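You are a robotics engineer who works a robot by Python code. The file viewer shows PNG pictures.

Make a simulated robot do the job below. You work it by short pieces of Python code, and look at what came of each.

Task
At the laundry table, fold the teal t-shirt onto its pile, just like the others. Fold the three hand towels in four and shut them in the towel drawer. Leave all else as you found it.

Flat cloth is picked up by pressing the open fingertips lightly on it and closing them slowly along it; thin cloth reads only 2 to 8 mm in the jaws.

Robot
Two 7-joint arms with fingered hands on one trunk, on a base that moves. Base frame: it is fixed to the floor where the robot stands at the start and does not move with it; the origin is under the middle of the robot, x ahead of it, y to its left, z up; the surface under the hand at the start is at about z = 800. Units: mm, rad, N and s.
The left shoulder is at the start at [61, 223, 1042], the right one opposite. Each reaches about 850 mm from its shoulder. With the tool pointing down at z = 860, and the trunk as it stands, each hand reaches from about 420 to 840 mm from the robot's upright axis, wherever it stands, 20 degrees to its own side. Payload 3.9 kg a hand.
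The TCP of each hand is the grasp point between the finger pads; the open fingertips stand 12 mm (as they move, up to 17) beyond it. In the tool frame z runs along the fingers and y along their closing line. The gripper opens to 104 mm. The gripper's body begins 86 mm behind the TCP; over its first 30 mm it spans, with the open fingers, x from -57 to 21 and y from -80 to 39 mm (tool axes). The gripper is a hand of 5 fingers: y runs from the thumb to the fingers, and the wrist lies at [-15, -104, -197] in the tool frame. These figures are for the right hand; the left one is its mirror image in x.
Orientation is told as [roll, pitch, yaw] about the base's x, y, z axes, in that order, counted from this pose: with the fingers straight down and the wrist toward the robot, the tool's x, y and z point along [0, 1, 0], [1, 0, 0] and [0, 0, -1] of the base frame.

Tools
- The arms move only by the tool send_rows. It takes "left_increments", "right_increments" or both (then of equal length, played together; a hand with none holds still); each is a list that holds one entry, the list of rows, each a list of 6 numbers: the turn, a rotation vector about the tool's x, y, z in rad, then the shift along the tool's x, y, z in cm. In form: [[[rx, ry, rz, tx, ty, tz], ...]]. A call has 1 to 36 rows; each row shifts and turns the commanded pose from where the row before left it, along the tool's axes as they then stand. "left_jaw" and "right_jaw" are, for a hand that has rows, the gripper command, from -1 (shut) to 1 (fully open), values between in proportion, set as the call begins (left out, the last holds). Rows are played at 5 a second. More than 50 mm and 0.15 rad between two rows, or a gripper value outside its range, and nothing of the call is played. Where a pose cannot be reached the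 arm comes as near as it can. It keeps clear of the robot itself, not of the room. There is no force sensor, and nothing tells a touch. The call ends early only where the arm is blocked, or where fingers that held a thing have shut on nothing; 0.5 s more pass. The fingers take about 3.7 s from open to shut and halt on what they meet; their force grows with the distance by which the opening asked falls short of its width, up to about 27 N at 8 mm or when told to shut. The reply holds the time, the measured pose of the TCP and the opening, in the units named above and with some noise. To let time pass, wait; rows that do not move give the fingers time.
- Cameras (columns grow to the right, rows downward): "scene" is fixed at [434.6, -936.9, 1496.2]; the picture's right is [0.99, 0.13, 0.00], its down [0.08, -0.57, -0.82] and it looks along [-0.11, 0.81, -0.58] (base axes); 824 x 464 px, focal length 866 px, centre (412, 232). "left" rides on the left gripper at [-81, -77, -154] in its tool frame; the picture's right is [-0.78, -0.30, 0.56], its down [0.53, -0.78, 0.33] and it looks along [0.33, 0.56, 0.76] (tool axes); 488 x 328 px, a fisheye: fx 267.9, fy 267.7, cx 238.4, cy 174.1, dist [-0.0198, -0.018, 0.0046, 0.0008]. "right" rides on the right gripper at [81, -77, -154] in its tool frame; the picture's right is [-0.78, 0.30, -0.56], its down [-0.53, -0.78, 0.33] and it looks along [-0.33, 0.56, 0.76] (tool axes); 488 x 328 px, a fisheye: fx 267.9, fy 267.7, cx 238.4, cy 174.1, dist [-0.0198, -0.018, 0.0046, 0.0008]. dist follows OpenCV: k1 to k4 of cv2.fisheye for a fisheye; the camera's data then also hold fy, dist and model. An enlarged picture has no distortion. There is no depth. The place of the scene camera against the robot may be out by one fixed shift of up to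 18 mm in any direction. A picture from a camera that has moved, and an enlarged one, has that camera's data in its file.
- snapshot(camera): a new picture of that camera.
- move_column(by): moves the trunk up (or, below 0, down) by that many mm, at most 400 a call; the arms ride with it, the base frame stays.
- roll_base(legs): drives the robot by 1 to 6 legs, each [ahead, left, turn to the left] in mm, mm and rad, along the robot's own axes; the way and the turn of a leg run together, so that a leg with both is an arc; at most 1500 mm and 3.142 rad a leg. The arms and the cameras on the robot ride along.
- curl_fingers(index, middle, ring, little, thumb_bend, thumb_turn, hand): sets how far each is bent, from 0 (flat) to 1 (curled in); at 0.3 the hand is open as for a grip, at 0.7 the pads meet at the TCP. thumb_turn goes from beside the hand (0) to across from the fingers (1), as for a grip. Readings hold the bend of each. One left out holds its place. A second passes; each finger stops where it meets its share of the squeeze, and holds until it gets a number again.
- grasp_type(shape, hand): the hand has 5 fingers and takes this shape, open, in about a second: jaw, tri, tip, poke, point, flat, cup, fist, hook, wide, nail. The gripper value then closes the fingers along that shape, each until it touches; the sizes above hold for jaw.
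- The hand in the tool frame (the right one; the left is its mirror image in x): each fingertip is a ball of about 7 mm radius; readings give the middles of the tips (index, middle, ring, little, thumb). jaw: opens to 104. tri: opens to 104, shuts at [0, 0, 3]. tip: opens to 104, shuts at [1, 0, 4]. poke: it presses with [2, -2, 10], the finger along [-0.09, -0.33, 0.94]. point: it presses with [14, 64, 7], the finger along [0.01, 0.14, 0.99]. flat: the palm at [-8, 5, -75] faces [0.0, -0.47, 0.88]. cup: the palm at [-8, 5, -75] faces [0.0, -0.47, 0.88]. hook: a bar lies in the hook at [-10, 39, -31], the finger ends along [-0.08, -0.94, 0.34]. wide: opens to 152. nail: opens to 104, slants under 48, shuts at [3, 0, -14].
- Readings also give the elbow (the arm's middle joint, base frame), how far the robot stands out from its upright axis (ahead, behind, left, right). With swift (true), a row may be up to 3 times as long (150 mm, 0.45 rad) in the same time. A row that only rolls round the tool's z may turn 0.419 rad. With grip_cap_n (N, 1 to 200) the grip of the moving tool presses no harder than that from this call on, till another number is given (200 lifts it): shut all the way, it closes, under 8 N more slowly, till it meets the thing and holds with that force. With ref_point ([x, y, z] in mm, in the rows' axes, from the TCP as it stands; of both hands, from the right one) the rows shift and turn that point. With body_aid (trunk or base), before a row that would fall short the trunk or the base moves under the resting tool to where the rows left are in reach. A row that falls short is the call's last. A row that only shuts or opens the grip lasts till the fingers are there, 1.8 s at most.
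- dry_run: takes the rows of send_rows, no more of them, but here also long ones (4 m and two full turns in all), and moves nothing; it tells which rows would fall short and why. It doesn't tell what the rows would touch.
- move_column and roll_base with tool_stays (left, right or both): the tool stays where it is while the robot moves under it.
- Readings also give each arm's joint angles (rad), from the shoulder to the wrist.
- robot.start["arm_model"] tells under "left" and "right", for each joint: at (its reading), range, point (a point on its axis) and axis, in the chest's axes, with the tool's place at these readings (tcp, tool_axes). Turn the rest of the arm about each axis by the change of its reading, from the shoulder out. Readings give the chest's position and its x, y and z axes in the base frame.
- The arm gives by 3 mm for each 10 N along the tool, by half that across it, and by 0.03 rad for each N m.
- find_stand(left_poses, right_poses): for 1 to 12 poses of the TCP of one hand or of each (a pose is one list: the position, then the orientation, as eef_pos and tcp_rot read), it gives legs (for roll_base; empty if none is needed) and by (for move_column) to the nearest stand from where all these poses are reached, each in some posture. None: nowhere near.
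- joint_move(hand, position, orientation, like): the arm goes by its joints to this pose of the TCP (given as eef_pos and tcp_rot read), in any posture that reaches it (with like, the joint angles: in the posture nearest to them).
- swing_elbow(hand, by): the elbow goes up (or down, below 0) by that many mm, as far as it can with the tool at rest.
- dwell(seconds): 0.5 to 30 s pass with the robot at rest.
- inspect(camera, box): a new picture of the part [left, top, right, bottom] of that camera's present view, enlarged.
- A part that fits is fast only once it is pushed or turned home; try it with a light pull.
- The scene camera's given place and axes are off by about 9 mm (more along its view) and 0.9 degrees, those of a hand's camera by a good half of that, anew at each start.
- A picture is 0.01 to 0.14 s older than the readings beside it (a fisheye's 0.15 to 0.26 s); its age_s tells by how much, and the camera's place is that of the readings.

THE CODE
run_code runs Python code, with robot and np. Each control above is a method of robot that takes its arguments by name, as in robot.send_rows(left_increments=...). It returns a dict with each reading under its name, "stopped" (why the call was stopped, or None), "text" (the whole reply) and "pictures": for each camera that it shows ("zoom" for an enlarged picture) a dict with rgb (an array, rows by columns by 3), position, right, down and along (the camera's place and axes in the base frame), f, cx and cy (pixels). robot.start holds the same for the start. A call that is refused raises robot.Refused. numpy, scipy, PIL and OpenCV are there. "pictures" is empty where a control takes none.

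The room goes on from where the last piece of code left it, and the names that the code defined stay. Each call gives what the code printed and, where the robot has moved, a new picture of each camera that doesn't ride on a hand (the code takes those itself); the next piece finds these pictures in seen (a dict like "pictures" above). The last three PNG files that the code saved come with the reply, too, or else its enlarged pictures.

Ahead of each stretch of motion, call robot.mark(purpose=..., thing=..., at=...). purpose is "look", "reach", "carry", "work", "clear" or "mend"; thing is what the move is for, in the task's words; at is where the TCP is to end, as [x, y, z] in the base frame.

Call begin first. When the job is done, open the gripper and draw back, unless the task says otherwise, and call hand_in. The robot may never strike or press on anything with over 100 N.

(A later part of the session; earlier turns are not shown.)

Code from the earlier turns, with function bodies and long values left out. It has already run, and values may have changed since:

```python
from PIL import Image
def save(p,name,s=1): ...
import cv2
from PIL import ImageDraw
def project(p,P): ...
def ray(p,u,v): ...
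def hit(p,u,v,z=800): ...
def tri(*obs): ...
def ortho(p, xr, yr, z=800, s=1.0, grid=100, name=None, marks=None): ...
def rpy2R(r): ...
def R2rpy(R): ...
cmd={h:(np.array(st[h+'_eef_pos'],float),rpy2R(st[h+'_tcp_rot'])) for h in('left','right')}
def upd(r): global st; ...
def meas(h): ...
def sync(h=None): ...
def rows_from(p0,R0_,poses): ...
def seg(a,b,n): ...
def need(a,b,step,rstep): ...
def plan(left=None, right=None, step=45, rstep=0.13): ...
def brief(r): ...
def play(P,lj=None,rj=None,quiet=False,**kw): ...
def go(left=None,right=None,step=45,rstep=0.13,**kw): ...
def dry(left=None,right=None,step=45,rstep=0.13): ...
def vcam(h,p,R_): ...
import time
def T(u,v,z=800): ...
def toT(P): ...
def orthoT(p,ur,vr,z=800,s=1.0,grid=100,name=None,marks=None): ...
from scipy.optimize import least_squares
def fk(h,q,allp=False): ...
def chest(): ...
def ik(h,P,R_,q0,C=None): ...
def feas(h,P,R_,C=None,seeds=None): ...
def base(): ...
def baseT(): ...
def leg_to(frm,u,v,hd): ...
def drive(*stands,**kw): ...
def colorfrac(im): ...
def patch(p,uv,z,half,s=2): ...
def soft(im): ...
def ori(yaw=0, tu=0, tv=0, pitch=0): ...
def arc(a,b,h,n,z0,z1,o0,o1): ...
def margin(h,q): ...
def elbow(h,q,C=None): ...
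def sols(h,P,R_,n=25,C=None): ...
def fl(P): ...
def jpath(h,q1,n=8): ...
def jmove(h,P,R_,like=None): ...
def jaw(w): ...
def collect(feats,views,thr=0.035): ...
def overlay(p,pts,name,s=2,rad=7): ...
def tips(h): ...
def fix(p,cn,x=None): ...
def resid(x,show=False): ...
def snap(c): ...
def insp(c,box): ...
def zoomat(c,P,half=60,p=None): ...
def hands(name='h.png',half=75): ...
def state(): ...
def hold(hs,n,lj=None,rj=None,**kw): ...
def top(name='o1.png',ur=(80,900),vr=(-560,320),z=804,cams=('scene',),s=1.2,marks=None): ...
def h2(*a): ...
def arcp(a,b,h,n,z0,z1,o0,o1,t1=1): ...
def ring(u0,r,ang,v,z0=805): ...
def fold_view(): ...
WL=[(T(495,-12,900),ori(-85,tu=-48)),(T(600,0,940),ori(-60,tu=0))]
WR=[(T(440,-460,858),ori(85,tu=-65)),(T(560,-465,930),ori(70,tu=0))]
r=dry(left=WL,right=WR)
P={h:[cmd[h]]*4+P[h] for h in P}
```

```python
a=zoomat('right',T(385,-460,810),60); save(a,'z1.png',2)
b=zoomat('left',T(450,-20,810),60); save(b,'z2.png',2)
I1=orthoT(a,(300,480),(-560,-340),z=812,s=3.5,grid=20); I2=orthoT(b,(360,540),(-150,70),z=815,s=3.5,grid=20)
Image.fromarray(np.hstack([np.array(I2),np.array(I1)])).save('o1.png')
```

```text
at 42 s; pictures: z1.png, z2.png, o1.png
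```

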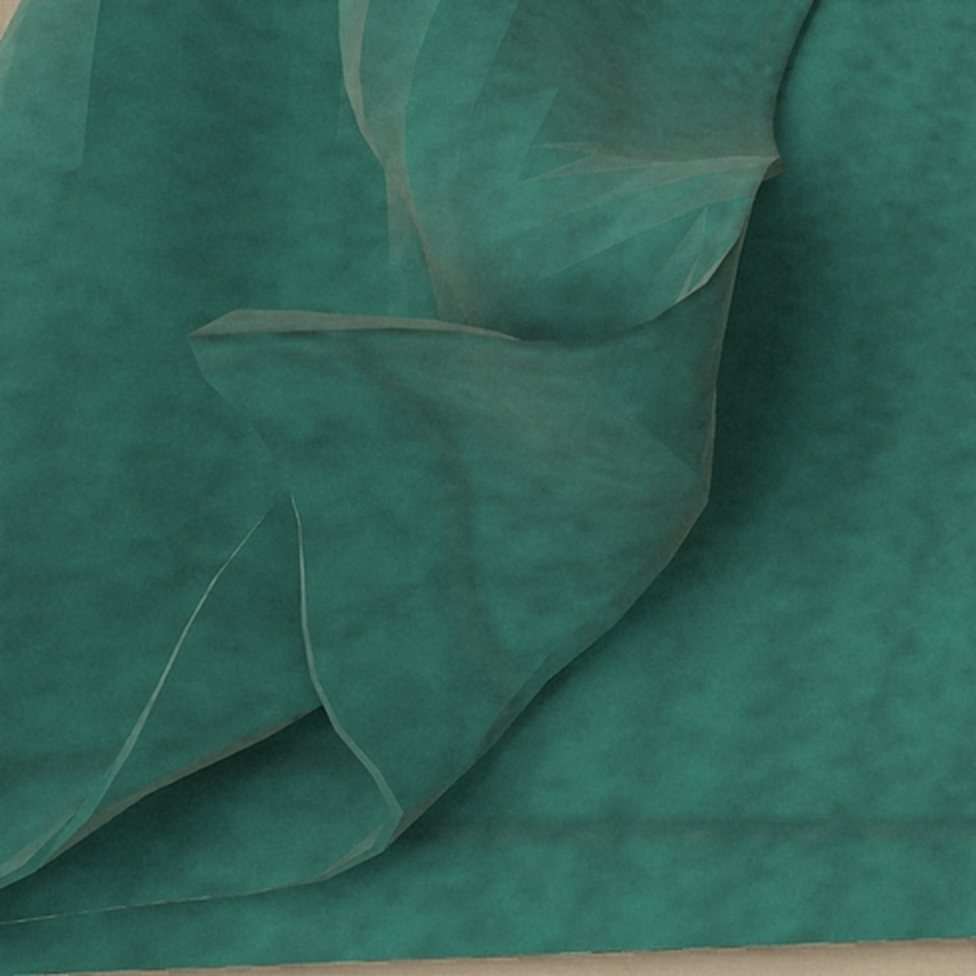

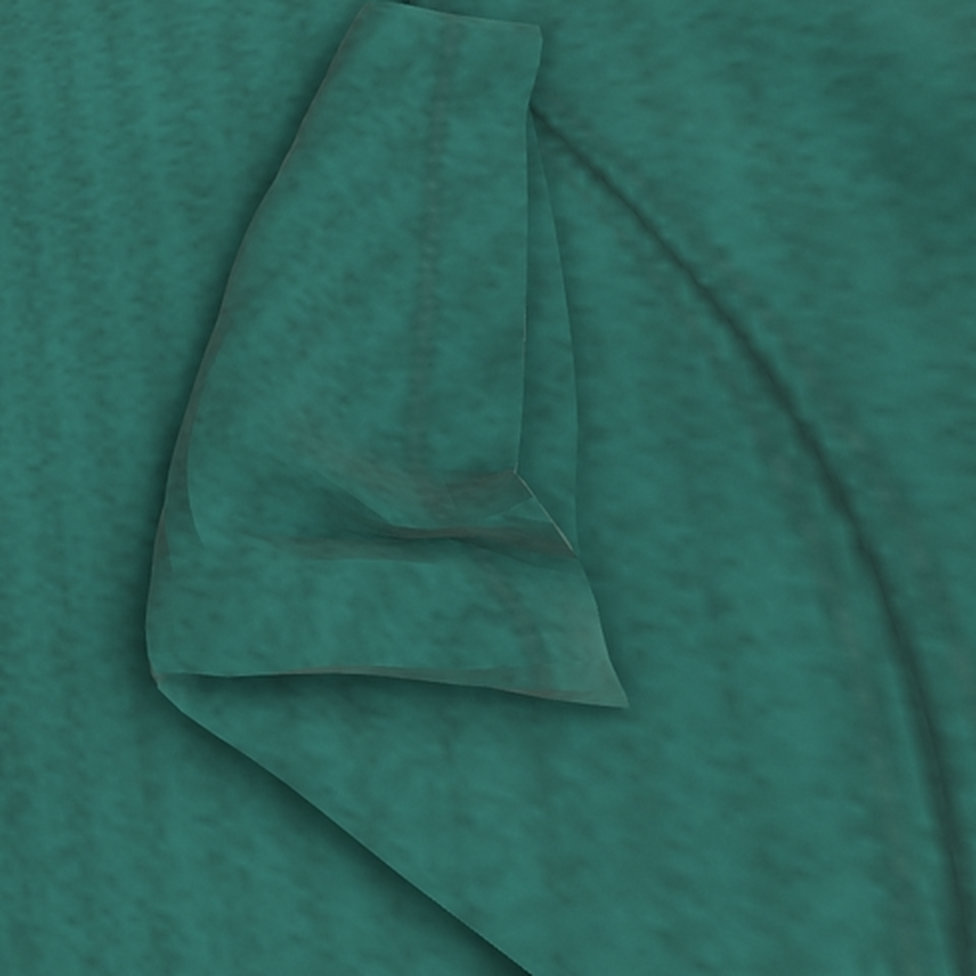

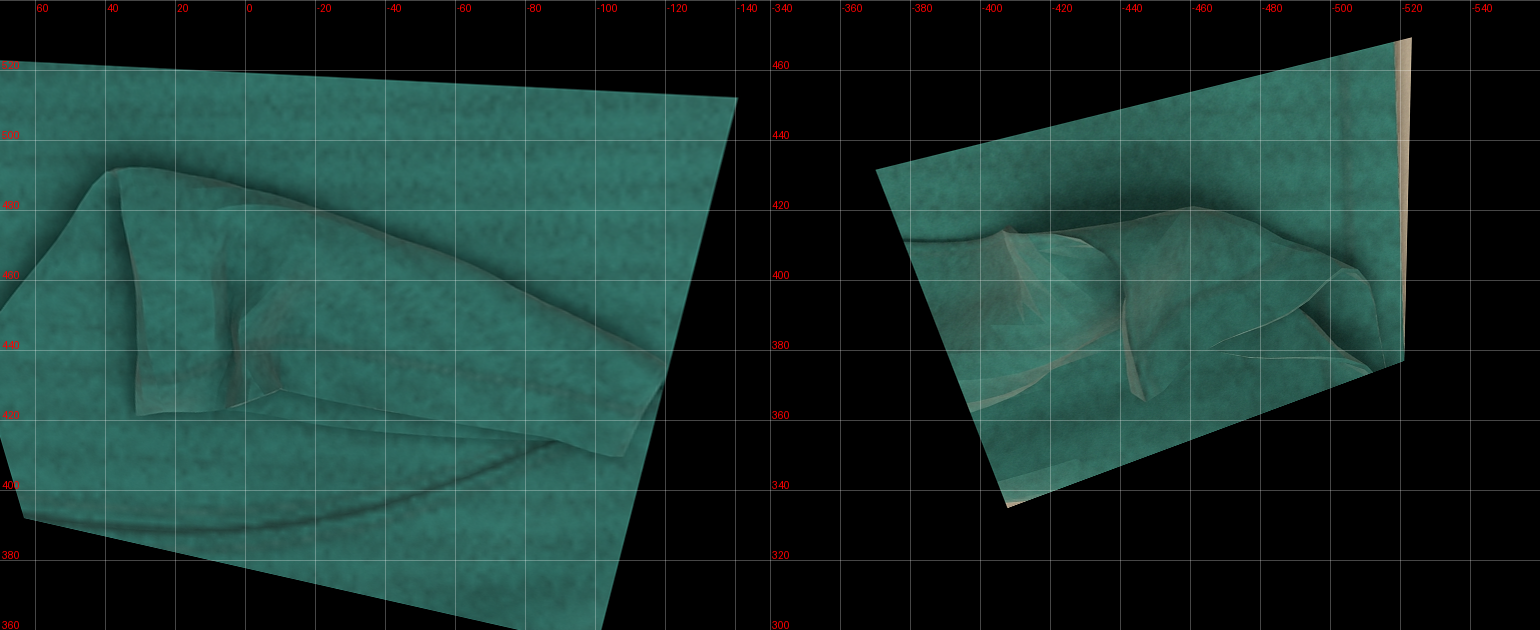

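```python
oLs=ori(-105); oRs=ori(58)
WL=[(T(430,-8,862),oLs),(T(398,-8,830),oLs),(T(402,-9,820),oLs),(T(490,-32,820.5),oLs),(T(562,-52,821),oLs),(T(600,-40,880),ori(-80))]
WR=[(T(375,-445,862),oRs),(T(350,-432,832),oRs),(T(356,-436,821),oRs),(T(410,-470,820.5),oRs),(T(455,-500,820.5),oRs),(T(520,-490,880),ori(70))]
r=dry(left=WL,right=WR)
if 'short' not in r['text']:
    robot.mark(purpose='mend',thing='smooth the sleeve and hem corner of the teal t-shirt',at=fl(WL[-2][0]))
    go(left=WL,right=WR,step=[45,30,12,18,18,40],lj=jaw(34),rj=jaw(18),quiet=True); state()
    time.sleep(.3); save(insp('scene',[280,170,700,464]),'z1.png',1.5)
    a=zoomat('right',T(390,-460,810),80); b=zoomat('left',T(470,-20,810),80)
    I1=orthoT(a,(300,500),(-560,-340),z=810,s=3,grid=20); I2=orthoT(b,(380,580),(-150,70),z=810,s=3,grid=20)
    Image.fromarray(np.hstack([np.array(I2),np.array(I1)])).save('o1.png')
```

```text
19 rows: every row is in reach
left fingertips at the last pose, as now bent (base frame): [[553.0, -241.0, 877.0], [570.0, -243.0, 877.0], [587.0, -247.0, 881.0], [600.0, -249.0, 893.0], [566.0, -187.0, 878.0]]
right fingertips at the last pose, as now bent (base frame): [[364.0, -597.0, 877.0], [378.0, -607.0, 877.0], [391.0, -616.0, 881.0], [404.0, -625.0, 893.0], [336.0, -644.0, 878.0]]
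left [600.6 -39.6 881.1] cmd [600. -40. 880.] w 33.4 [0.57, 0.57, 0.57, 0.57, 0.57, 1.0] [[-6.0, 23.5, 3.7], [11.0, 23.8, 4.5], [27.7, 24.8, -0.3], [42.1, 26.8, -12.1], [-0.4, -25.1, 3.2]]
right [ 521.1 -489.7  880.7] cmd [ 520. -490.  880.] w 17.9 [0.63, 0.64, 0.63, 0.63, 0.63, 1.0] [[5.1, 16.3, 3.7], [-10.8, 16.1, 4.2], [-27.6, 17.3, -0.3], [-42.6, 18.6, -13.0], [0.5, -17.7, 3.4]]
at 48 s; pictures: scene, z1.png, o1.png
```

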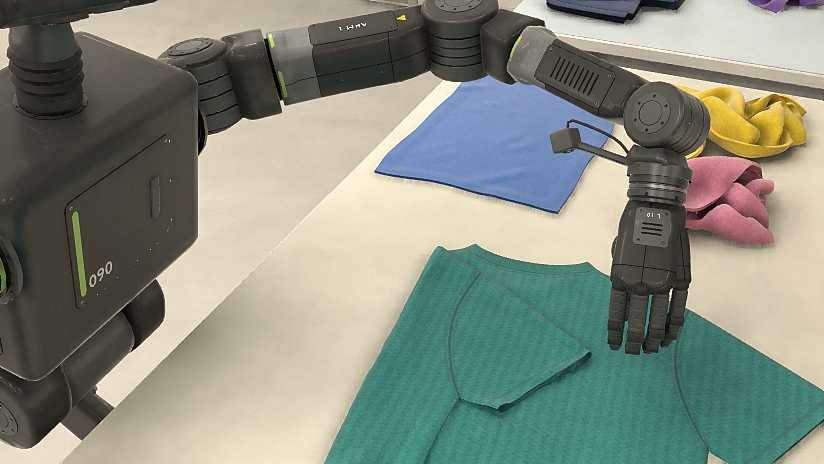

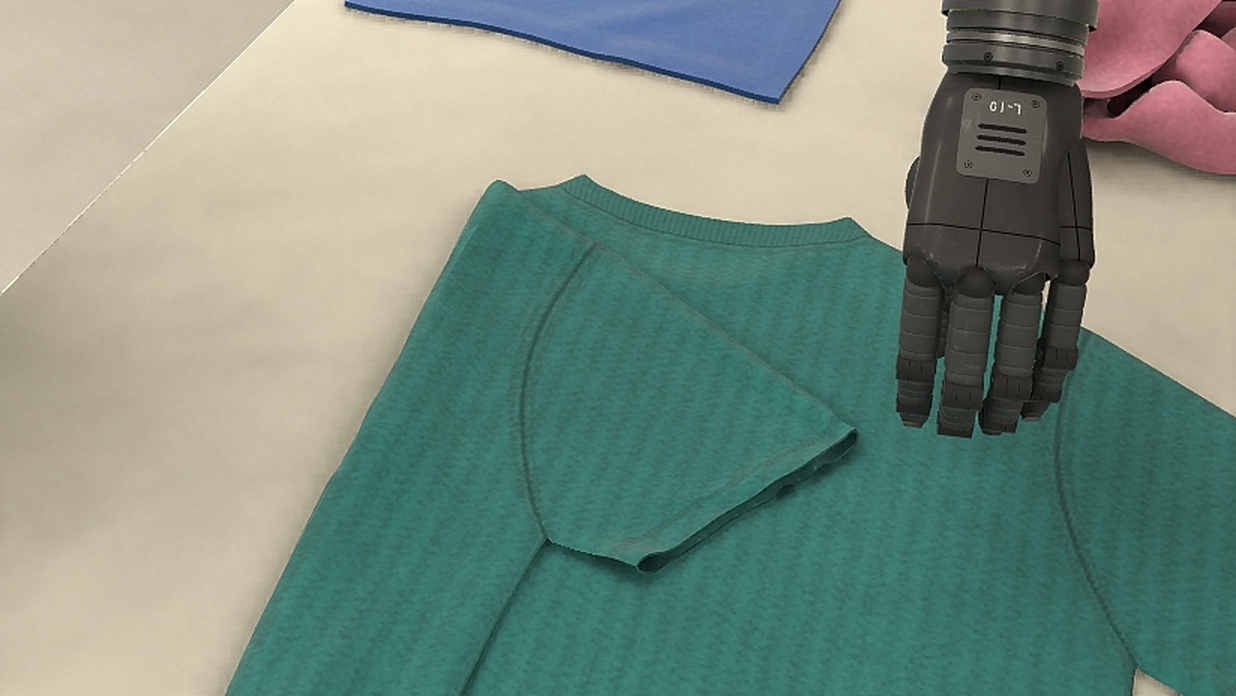

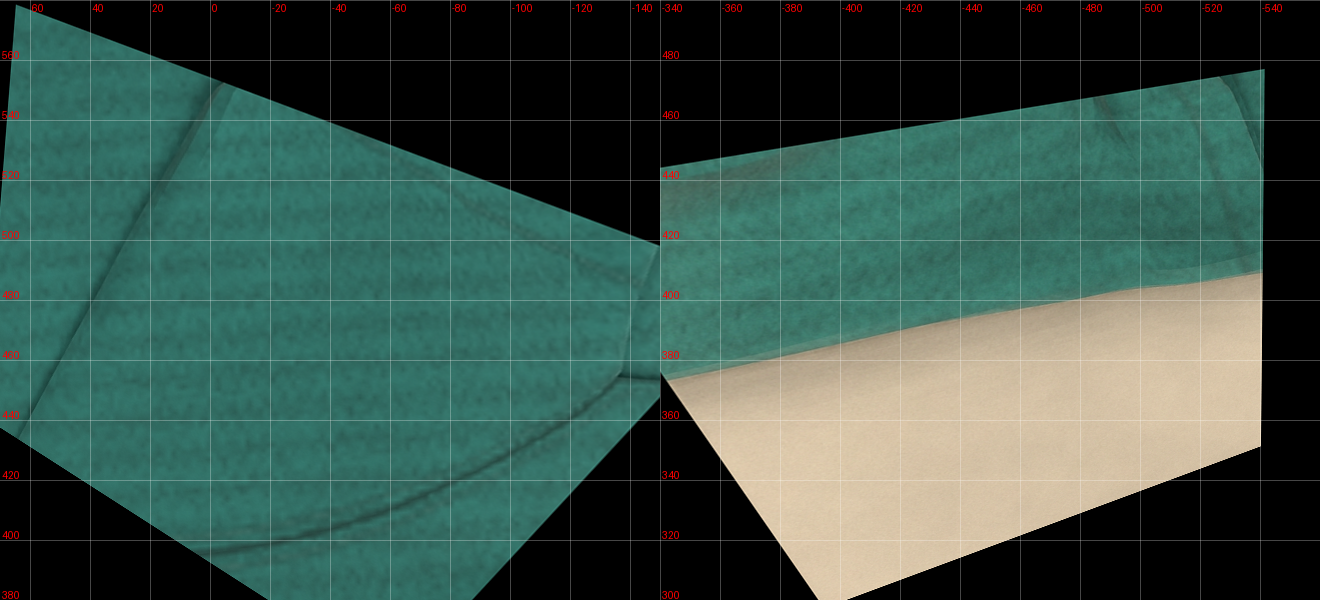

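```python
def wide(c):
    # several enlarged views of one camera, for sharper top views
    return [insp(c,b) for b in([0,0,244,200],[244,0,488,200],[0,130,244,328],[244,130,488,328],[140,60,350,270])]
def mosaic(ps,ur,vr,z=806,s=1.3,grid=50,name=None,marks=None):
    out=None
    for p in ps:
        im=orthoT(p,ur,vr,z=z,s=s,grid=None)
        ok=cv2.erode((im.max(-1)>8).astype('uint8'),np.ones((5,5)))>0
        if out is None: out=im.copy(); have=ok.copy()
        else: out[ok&~have]=im[ok&~have]; have|=ok
    I=Image.fromarray(out); d=ImageDraw.Draw(I,'RGBA'); H,W=out.shape[:2]
    for x_ in range(int(np.ceil(ur[0]/grid)*grid),int(ur[1])+1,grid):
        r=(ur[1]-x_)*s; d.line([0,r,W,r],fill=(255,255,255,60)); d.text((2,r-11),str(x_),fill=(255,0,0,255))
    for y_ in range(int(np.ceil(vr[0]/grid)*grid),int(vr[1])+1,grid):
        c=(vr[1]-y_)*s; d.line([c,0,c,H],fill=(255,255,255,60)); d.text((c+2,2),str(y_),fill=(255,0,0,255))
    for m in (marks or []):
        r=(ur[1]-m[0])*s; c=(vr[1]-m[1])*s; d.ellipse([c-3,r-3,c+3,r+3],outline=(255,0,0,255))
    if name: I.save(name)
    return I
def maps(ur,vr,z=806,s=1.3,cams=('scene','left','right'),marks=None):
    for i,c in enumerate(cams):
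        mosaic([snap(c)] if c=='scene' else wide(c)[::-1],ur,vr,z,s,name='o%d.png'%(i+1),marks=marks)
maps((250,900),(-620,230),s=1.4)
```

```text
at 48 s; pictures: o1.png, o2.png, o3.png
```

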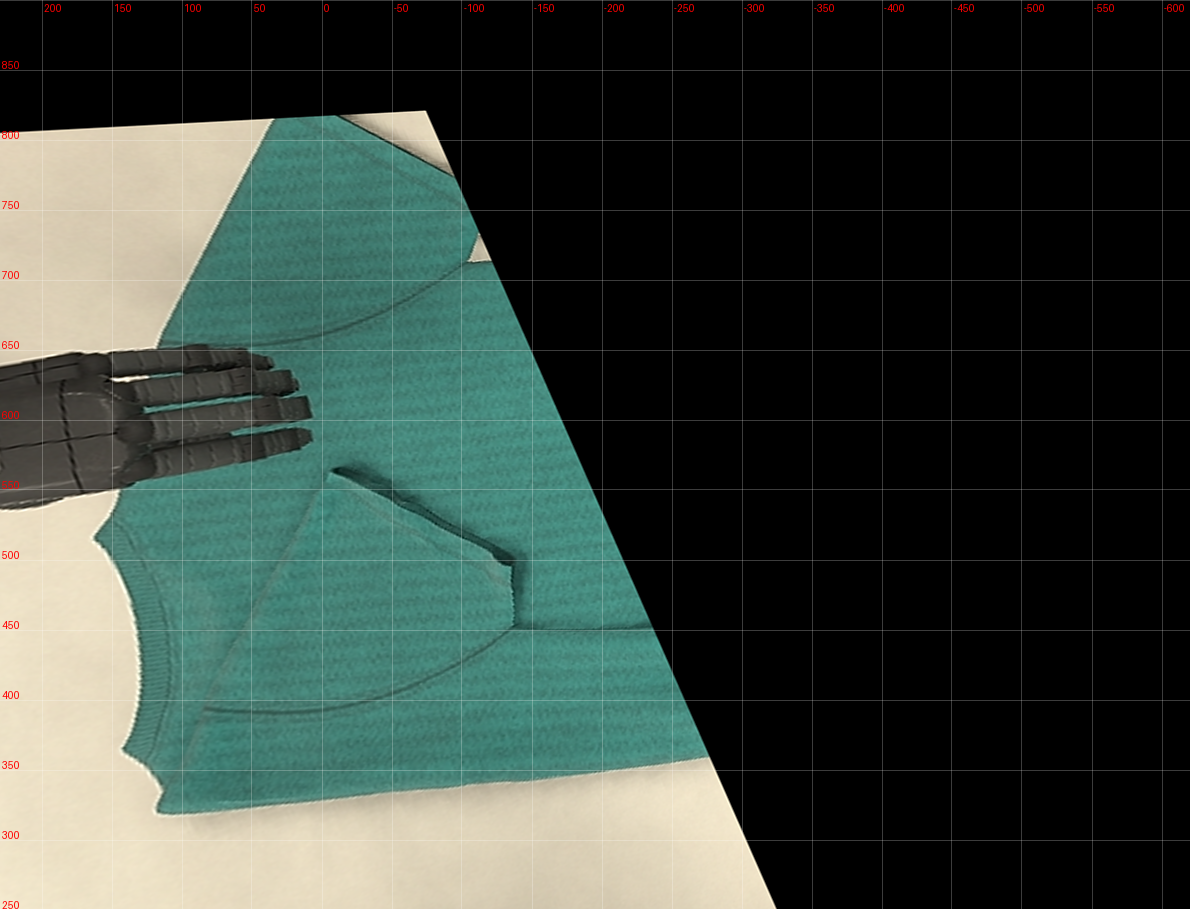

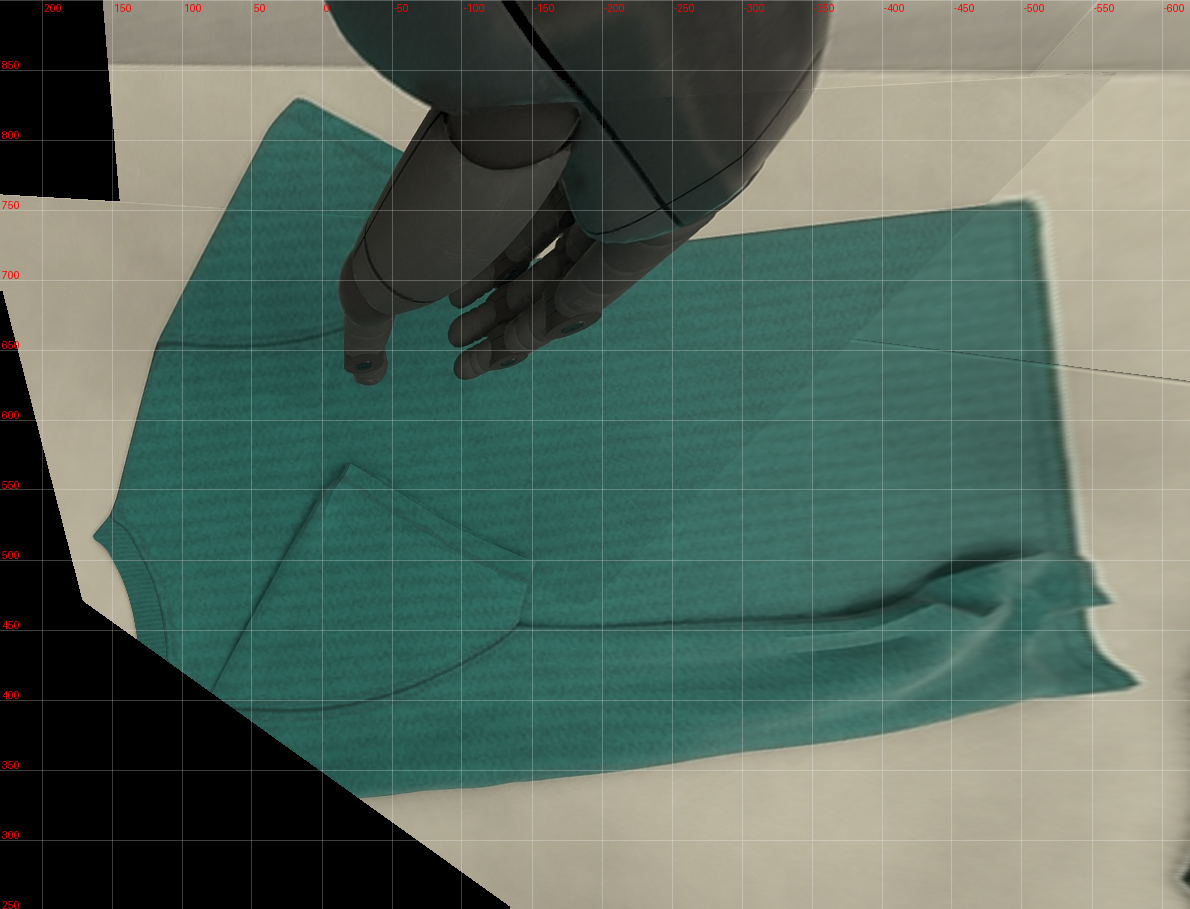

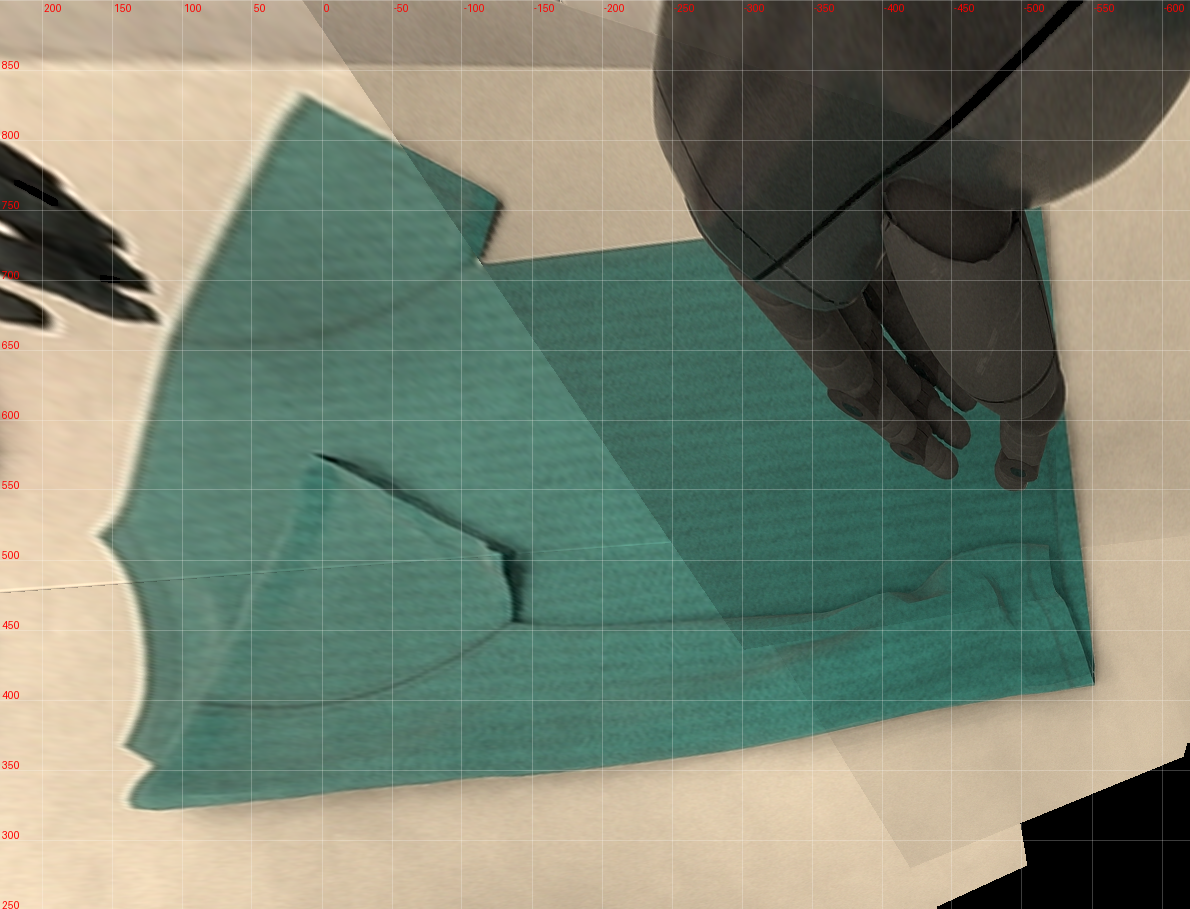

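```python
a=zoomat('right',T(455,-490,810),70); save(a,'z1.png',2)
b=zoomat('left',T(450,-480,810),32); save(b,'z2.png',2)
```

```text
at 48 s; pictures: z1.png, z2.png
```

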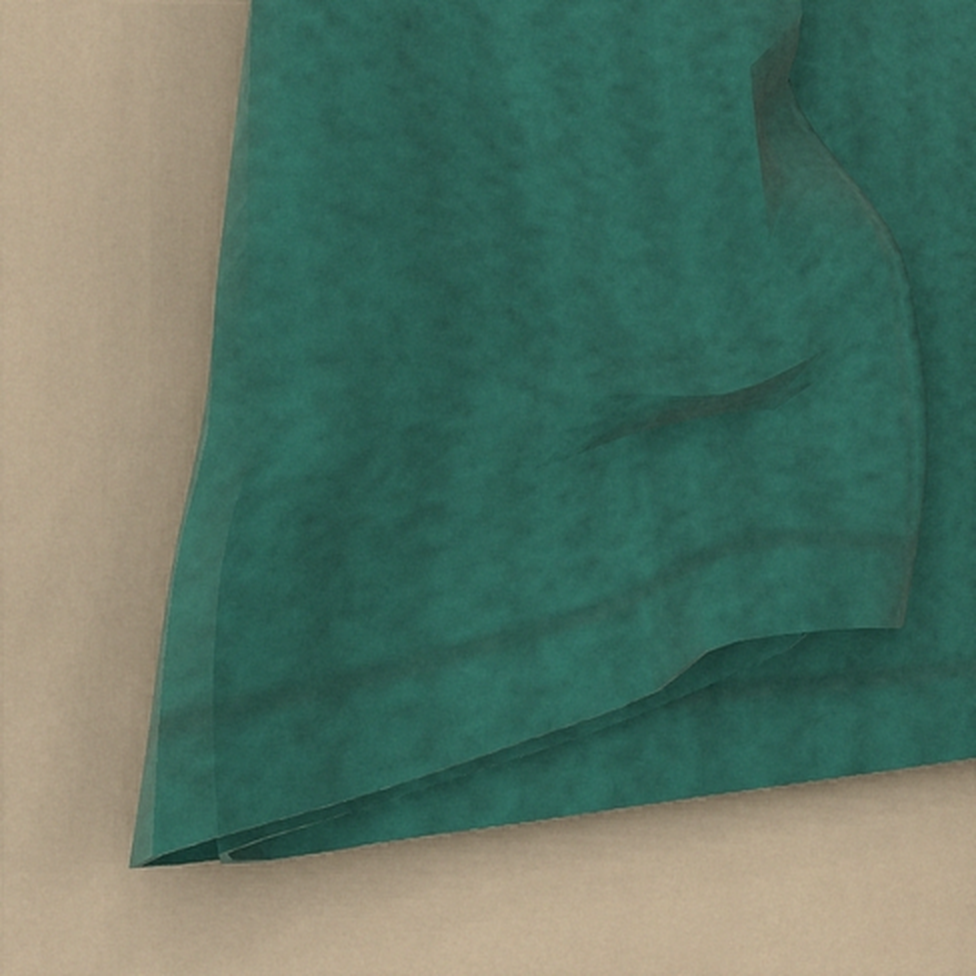

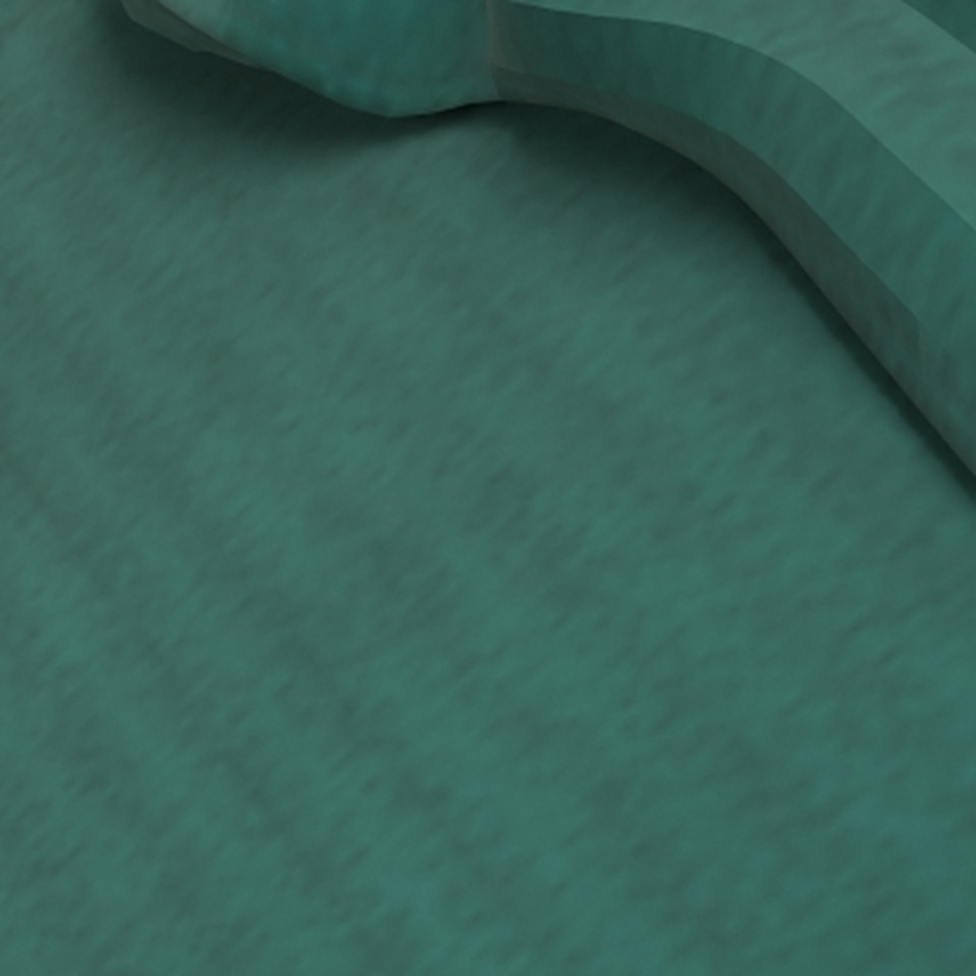

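```python
Sx=snap('scene'); cp,cR=chest()
def solve_corner(pr,pl):
    f=lambda a: np.r_[project(Sx,cp+cR@[a[0],-a[2],a[1]])-pr,project(Sx,cp+cR@[a[0],a[2],a[1]])-pl]
    s=least_squares(f,[80,-100,110]); return s.x.round(),s.fun.round(1),toT(cp+cR@[s.x[0],0,s.x[1]]).round()
print('chest bottom front',solve_corner((37,378),(197,243))); print('top front',solve_corner((50,150),(196,82)))
print('waist',solve_corner((45,435),(165,305)))
for yl,yr in((-27,6),(0,6),(0,0)):
    dry(left=[(T(790,-8,860),ori(yl)),(T(790,-8,811),ori(yl))],right=[(T(731,-490,860),ori(yr)),(T(731,-490,811),ori(yr))])
r=robot.find_stand(left_poses=[fl(T(790,-8,811))+fl(R2rpy(ori(-20)))],right_poses=[fl(T(731,-490,811))+fl(R2rpy(ori(6)))]); print(r['text'])
```

```text
chest bottom front (array([  94., -157.,  133.]), array([ 1.8,  2. , -2.2, -2.4]), array([  76., -217.,  878.]))
top front (array([116., 106.,  95.]), array([  5.4,   8.4,  -6.5, -10.1]), array([ 144., -217., 1132.]))
waist (array([  65., -280.,  116.]), array([-3.5, -3.6,  4.1,  4.3]), array([  25., -217.,  762.]))
11 rows: left hand would fall short: row 8, 9 (row 8: the arm is stretched; short by 19.0 mm and 0.087 rad; the last pose is in reach with the trunk moved by -100.0 mm; with body_aid the robot looks for a place from which the rows are in reach)
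left fingertips at the last pose, as now bent (base frame): [[767.0, -262.0, 808.0], [779.0, -250.0, 808.0], [791.0, -238.0, 812.0], [802.0, -230.0, 824.0], [736.0, -224.0, 809.0]]
right fingertips at the last pose, as now bent (base frame): [[571.0, -681.0, 808.0], [568.0, -698.0, 808.0], [566.0, -714.0, 812.0], [565.0, -730.0, 824.0], [538.0, -681.0, 809.0]]
13 rows: left hand would fall short: row 11 (row 11: the arm is stretched; short by 7.0 mm and 0.052 rad; the last pose is in reach with the trunk moved by -150.0 mm; with body_aid the robot looks for a place from which the rows are in reach)
left fingertips at the last pose, as now bent (base frame): [[775.0, -254.0, 808.0], [780.0, -238.0, 808.0], [786.0, -222.0, 812.0], [792.0, -209.0, 824.0], [730.0, -234.0, 809.0]]
right fingertips at the last pose, as now bent (base frame): [[571.0, -681.0, 808.0], [568.0, -697.0, 808.0], [566.0, -713.0, 812.0], [565.0, -729.0, 824.0], [538.0, -680.0, 809.0]]
13 rows: left hand would fall short: row 11 (row 11: the arm is stretched; short by 7.0 mm and 0.052 rad; the last pose is in reach with the trunk moved by -150.0 mm; with body_aid the robot looks for a place from which the rows are in reach)
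left fingertips at the last pose, as now bent (base frame): [[775.0, -254.0, 808.0], [780.0, -238.0, 808.0], [786.0, -222.0, 812.0], [792.0, -209.0, 824.0], [730.0, -234.0, 809.0]]
right fingertips at the last pose, as now bent (base frame): [[572.0, -683.0, 808.0], [567.0, -699.0, 808.0], [563.0, -714.0, 812.0], [560.0, -730.0, 824.0], [538.0, -679.0, 809.0]]
legs: [[150.0, 0.0, 0.0], [0.0, 0.0, -0.262]]
by: 200.0
at 48 s; pictures: scene
```

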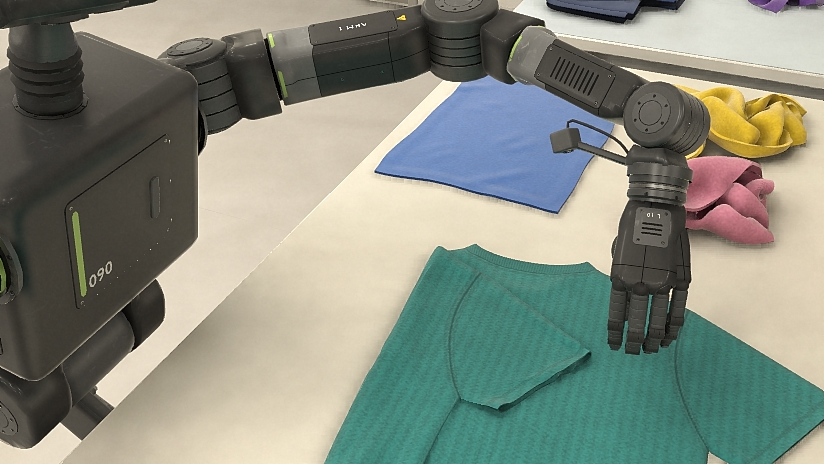

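```python
WL=[(T(380,55,865),ori(-78)),(T(350,60,826),ori(-78)),(T(350,60,815.5),ori(-78)),(T(294,59,815.5),ori(-84)),(T(300,55,840),ori(-84)),(T(560,10,900),ori(-45))]
WR=[(T(440,-470,865),ori(82)),(T(422,-470,828),ori(82)),(T(420,-470,815.5),ori(82)),(T(305,-476,815.5),ori(76)),(T(310,-476,842),ori(76)),(T(500,-500,900),ori(30))]
r=dry(left=WL,right=WR)
if 'short' not in r['text']:
    robot.mark(purpose='work',thing='slide the teal t-shirt within reach and square it',at=fl(WL[3][0]))
    go(left=WL[:3],right=WR[:3],step=[45,35,5],lj=jaw(32),rj=jaw(32),quiet=True); state()
    go(left=WL[3:],right=WR[3:],step=[16,15,45],quiet=True); state()
    time.sleep(.3); maps((200,850),(-620,230),s=1.4)
```

```text
20 rows: every row is in reach
left fingertips at the last pose, as now bent (base frame): [[545.0, -180.0, 897.0], [560.0, -172.0, 897.0], [576.0, -165.0, 901.0], [589.0, -160.0, 913.0], [528.0, -134.0, 898.0]]
right fingertips at the last pose, as now bent (base frame): [[345.0, -616.0, 897.0], [349.0, -633.0, 897.0], [353.0, -648.0, 901.0], [359.0, -663.0, 913.0], [314.0, -629.0, 898.0]]
left [351.   61.  815.9] cmd [350.   60.  815.5] w 32.3 [0.58, 0.58, 0.57, 0.57, 0.57, 1.0] [[-5.4, 23.6, 4.5], [11.3, 22.8, 4.0], [27.9, 23.9, 0.1], [41.9, 26.5, -11.6], [-0.3, -24.3, 2.8]]
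right [ 420.7 -469.7  816.9] cmd [ 420.  -470.   815.5] w 32.3 [0.58, 0.58, 0.58, 0.58, 0.57, 1.0] [[5.7, 22.9, 3.9], [-10.7, 23.0, 4.3], [-27.0, 23.1, -0.4], [-43.2, 24.9, -11.8], [0.7, -24.6, 3.2]]
left [560.6  10.8 901.3] cmd [560.  10. 900.] w 31.2 [0.57, 0.58, 0.57, 0.57, 0.58, 1.0] [[-5.4, 23.6, 4.5], [11.3, 22.8, 4.0], [27.9, 23.9, 0.1], [43.2, 26.3, -11.5], [-0.3, -24.3, 2.8]]
right [ 500.1 -499.3  900.8] cmd [ 500. -500.  900.] w 32.3 [0.57, 0.58, 0.58, 0.58, 0.57, 1.0] [[5.7, 22.9, 3.9], [-10.7, 23.0, 4.3], [-27.0, 23.1, -0.4], [-43.2, 24.9, -11.8], [0.7, -24.6, 3.2]]
at 56 s; pictures: scene, o1.png, o2.png, o3.png
```

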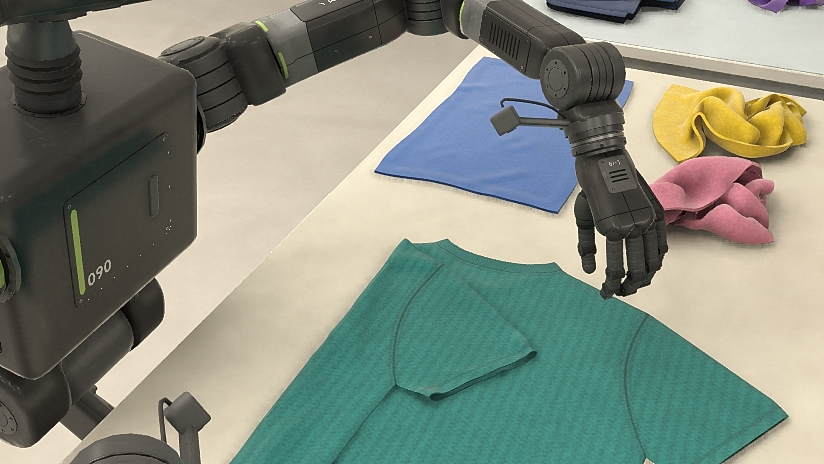

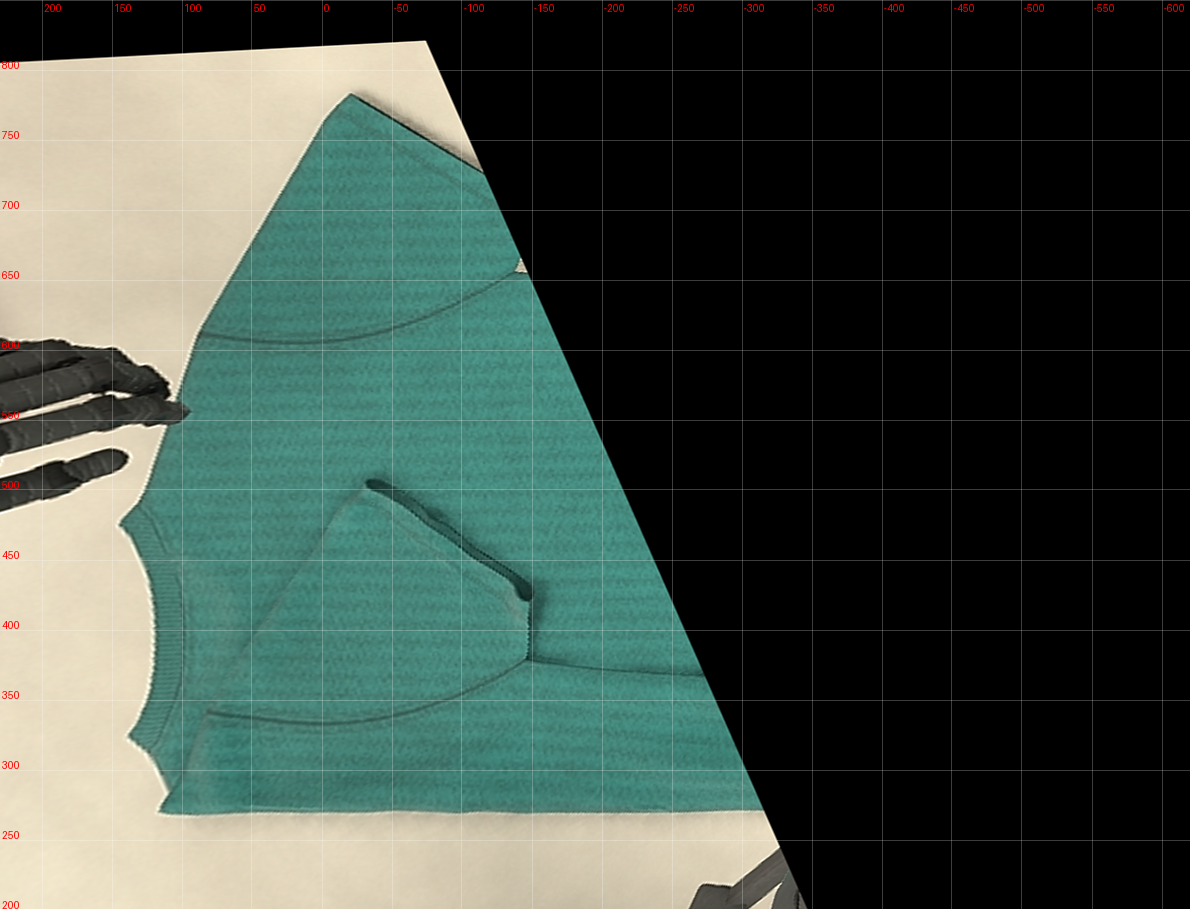

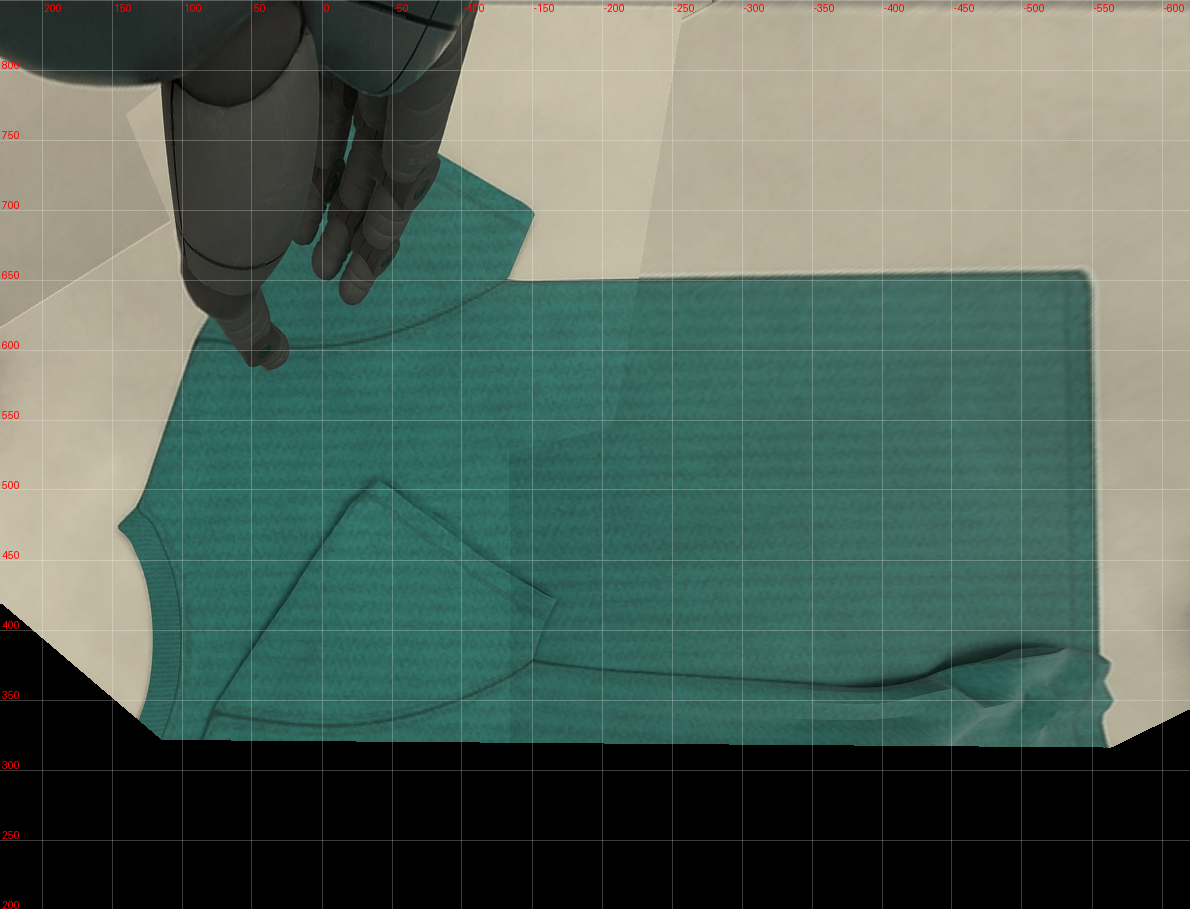

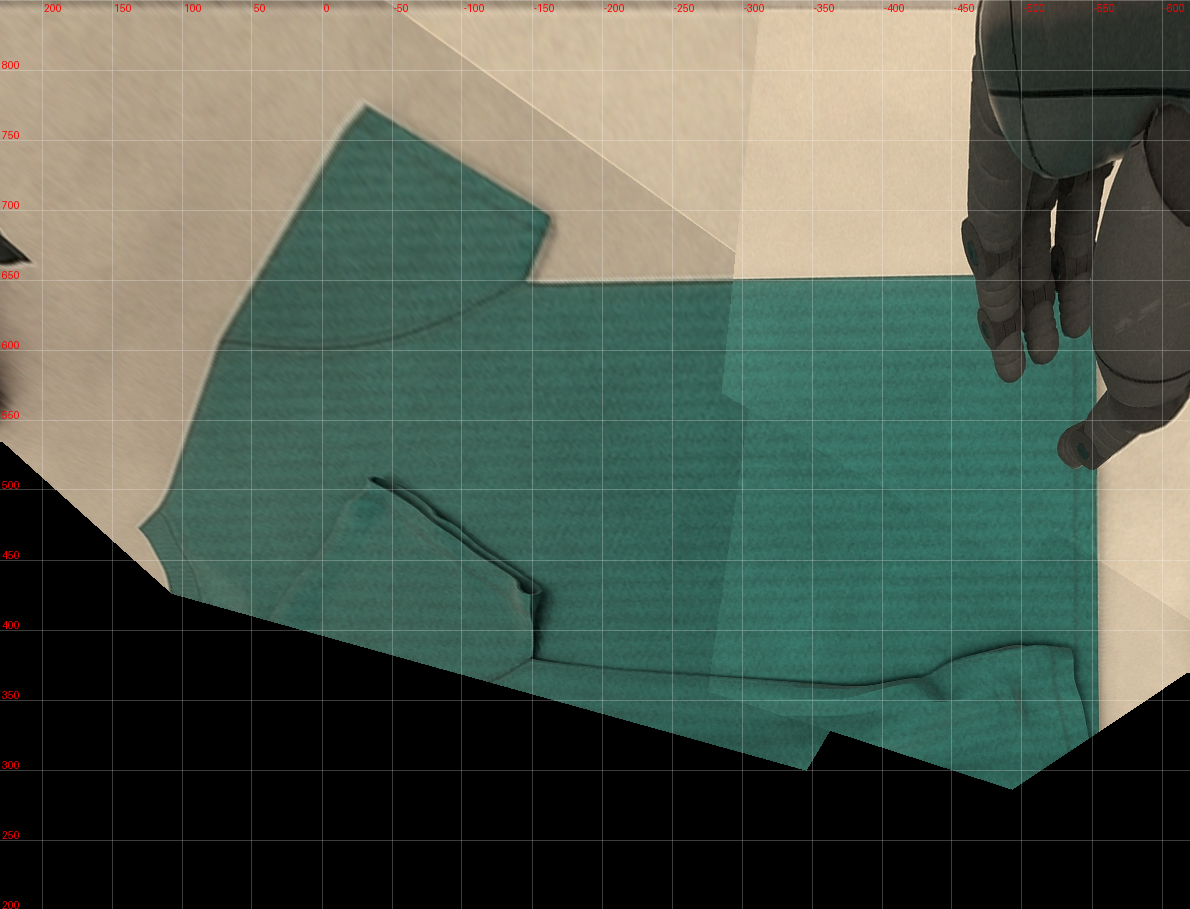

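```python
oL=ori(-32); oR=ori(0); gL=(735.5,-37); gR=(629,-527)
WL=[(T(gL[0]-15,gL[1]+5,845),oL),(T(*gL,822),oL),(T(*gL,811),oL)]; WR=[(T(gR[0]-15,gR[1],845),oR),(T(*gR,822),oR),(T(*gR,811),oR)]
r=dry(left=WL,right=WR)
if 'short' not in r['text']:
    robot.mark(purpose='reach',thing='far sleeve and hem corner of the teal t-shirt',at=fl(WL[-1][0]))
    go(left=WL,right=WR,step=[45,20,4],quiet=True); state(); hands()
```

```text
7 rows: every row is in reach
left fingertips at the last pose, as now bent (base frame): [[703.0, -274.0, 808.0], [716.0, -263.0, 808.0], [730.0, -253.0, 812.0], [743.0, -244.0, 824.0], [677.0, -234.0, 809.0]]
right fingertips at the last pose, as now bent (base frame): [[470.0, -690.0, 808.0], [465.0, -706.0, 808.0], [460.0, -722.0, 812.0], [457.0, -738.0, 824.0], [423.0, -682.0, 809.0]]
left [737.7 -36.7 813.4] cmd [735.5 -37.  811. ] w 31.5 [0.58, 0.58, 0.57, 0.57, 0.58, 1.0] [[-5.4, 23.6, 4.5], [11.3, 22.8, 4.0], [27.9, 23.9, 0.1], [43.2, 26.3, -11.5], [-0.3, -24.3, 2.8]]
right [ 630.1 -526.8  812.8] cmd [ 629. -527.  811.] w 32.7 [0.58, 0.58, 0.58, 0.58, 0.57, 1.0] [[5.7, 22.9, 3.9], [-10.7, 23.0, 4.3], [-27.0, 23.1, -0.4], [-43.2, 24.9, -11.8], [0.7, -24.6, 3.2]]
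at 58 s; pictures: scene, h.png
```

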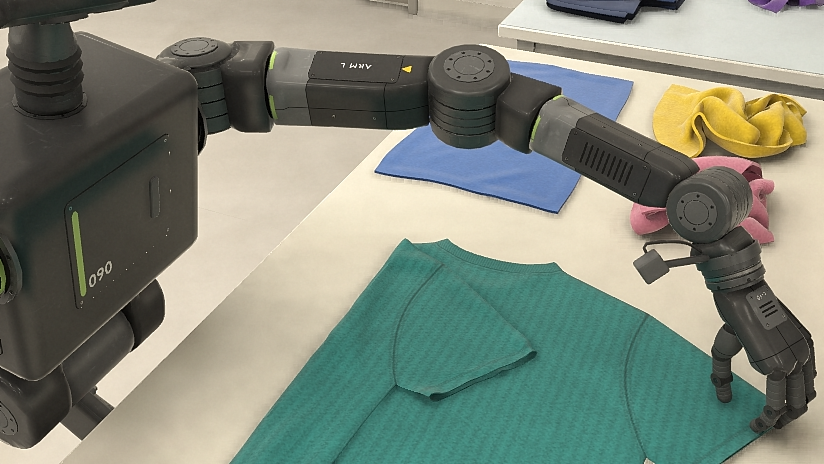

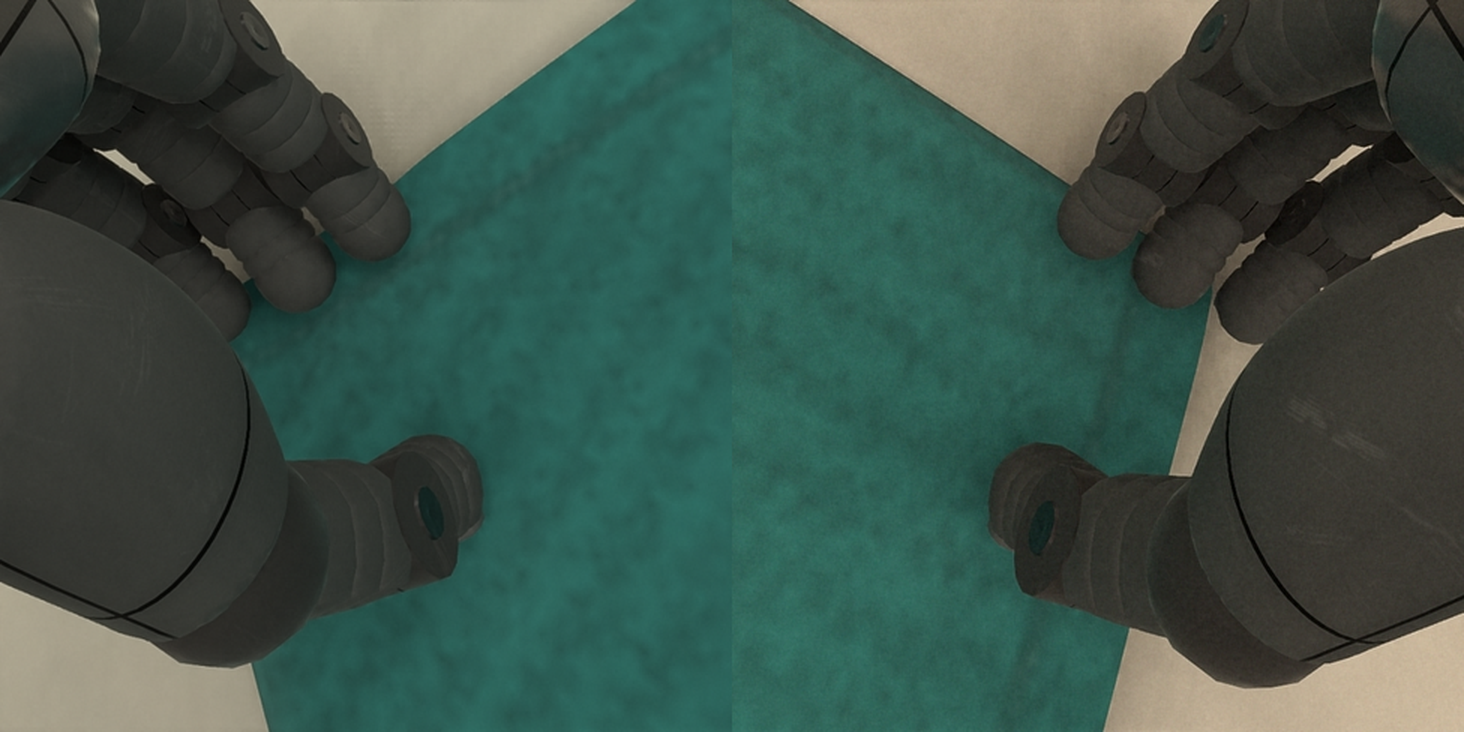

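```python
def pinch(shift,n=6,tail=3,**kw):
    # shift: {hand: mm along the tool's y while the fingers close}
    P={}
    for h,s in shift.items():
        p,R_=cmd[h]; y=R_[:,1].copy(); y[2]=0; y/=np.linalg.norm(y)
        P[h]=[(p+y*s*min(1,(i+1)/n),R_) for i in range(n+tail)]
    return play(P,lj=-1 if 'left' in P else None,rj=-1 if 'right' in P else None,quiet=True,**kw)
robot.mark(purpose='work',thing='pinch the far sleeve and hem corner of the teal t-shirt',at=fl(cmd['left'][0]))
pinch({'left':-11,'right':-11},n=5,tail=3); state(); hands()
```

```text
left [728.5 -31.2 813.9] cmd [726.2 -31.2 811. ] w 0.0 [0.68, 0.71, 0.72, 0.72, 0.7, 1.0] [[-5.8, 4.8, 4.9], [11.0, 2.9, 4.0], [28.2, 0.0, 1.7], [41.7, 2.7, -12.7], [-0.7, -8.6, 3.4]]
right [ 619.  -526.   813.7] cmd [ 618. -527.  811.] w 0.0 [0.7, 0.71, 0.72, 0.72, 0.7, 1.0] [[4.5, 2.5, 3.8], [-10.9, 3.2, 3.8], [-26.6, -0.3, 0.8], [-43.2, 1.0, -12.0], [-1.1, -12.0, 4.2]]
at 61 s; pictures: scene, h.png
```

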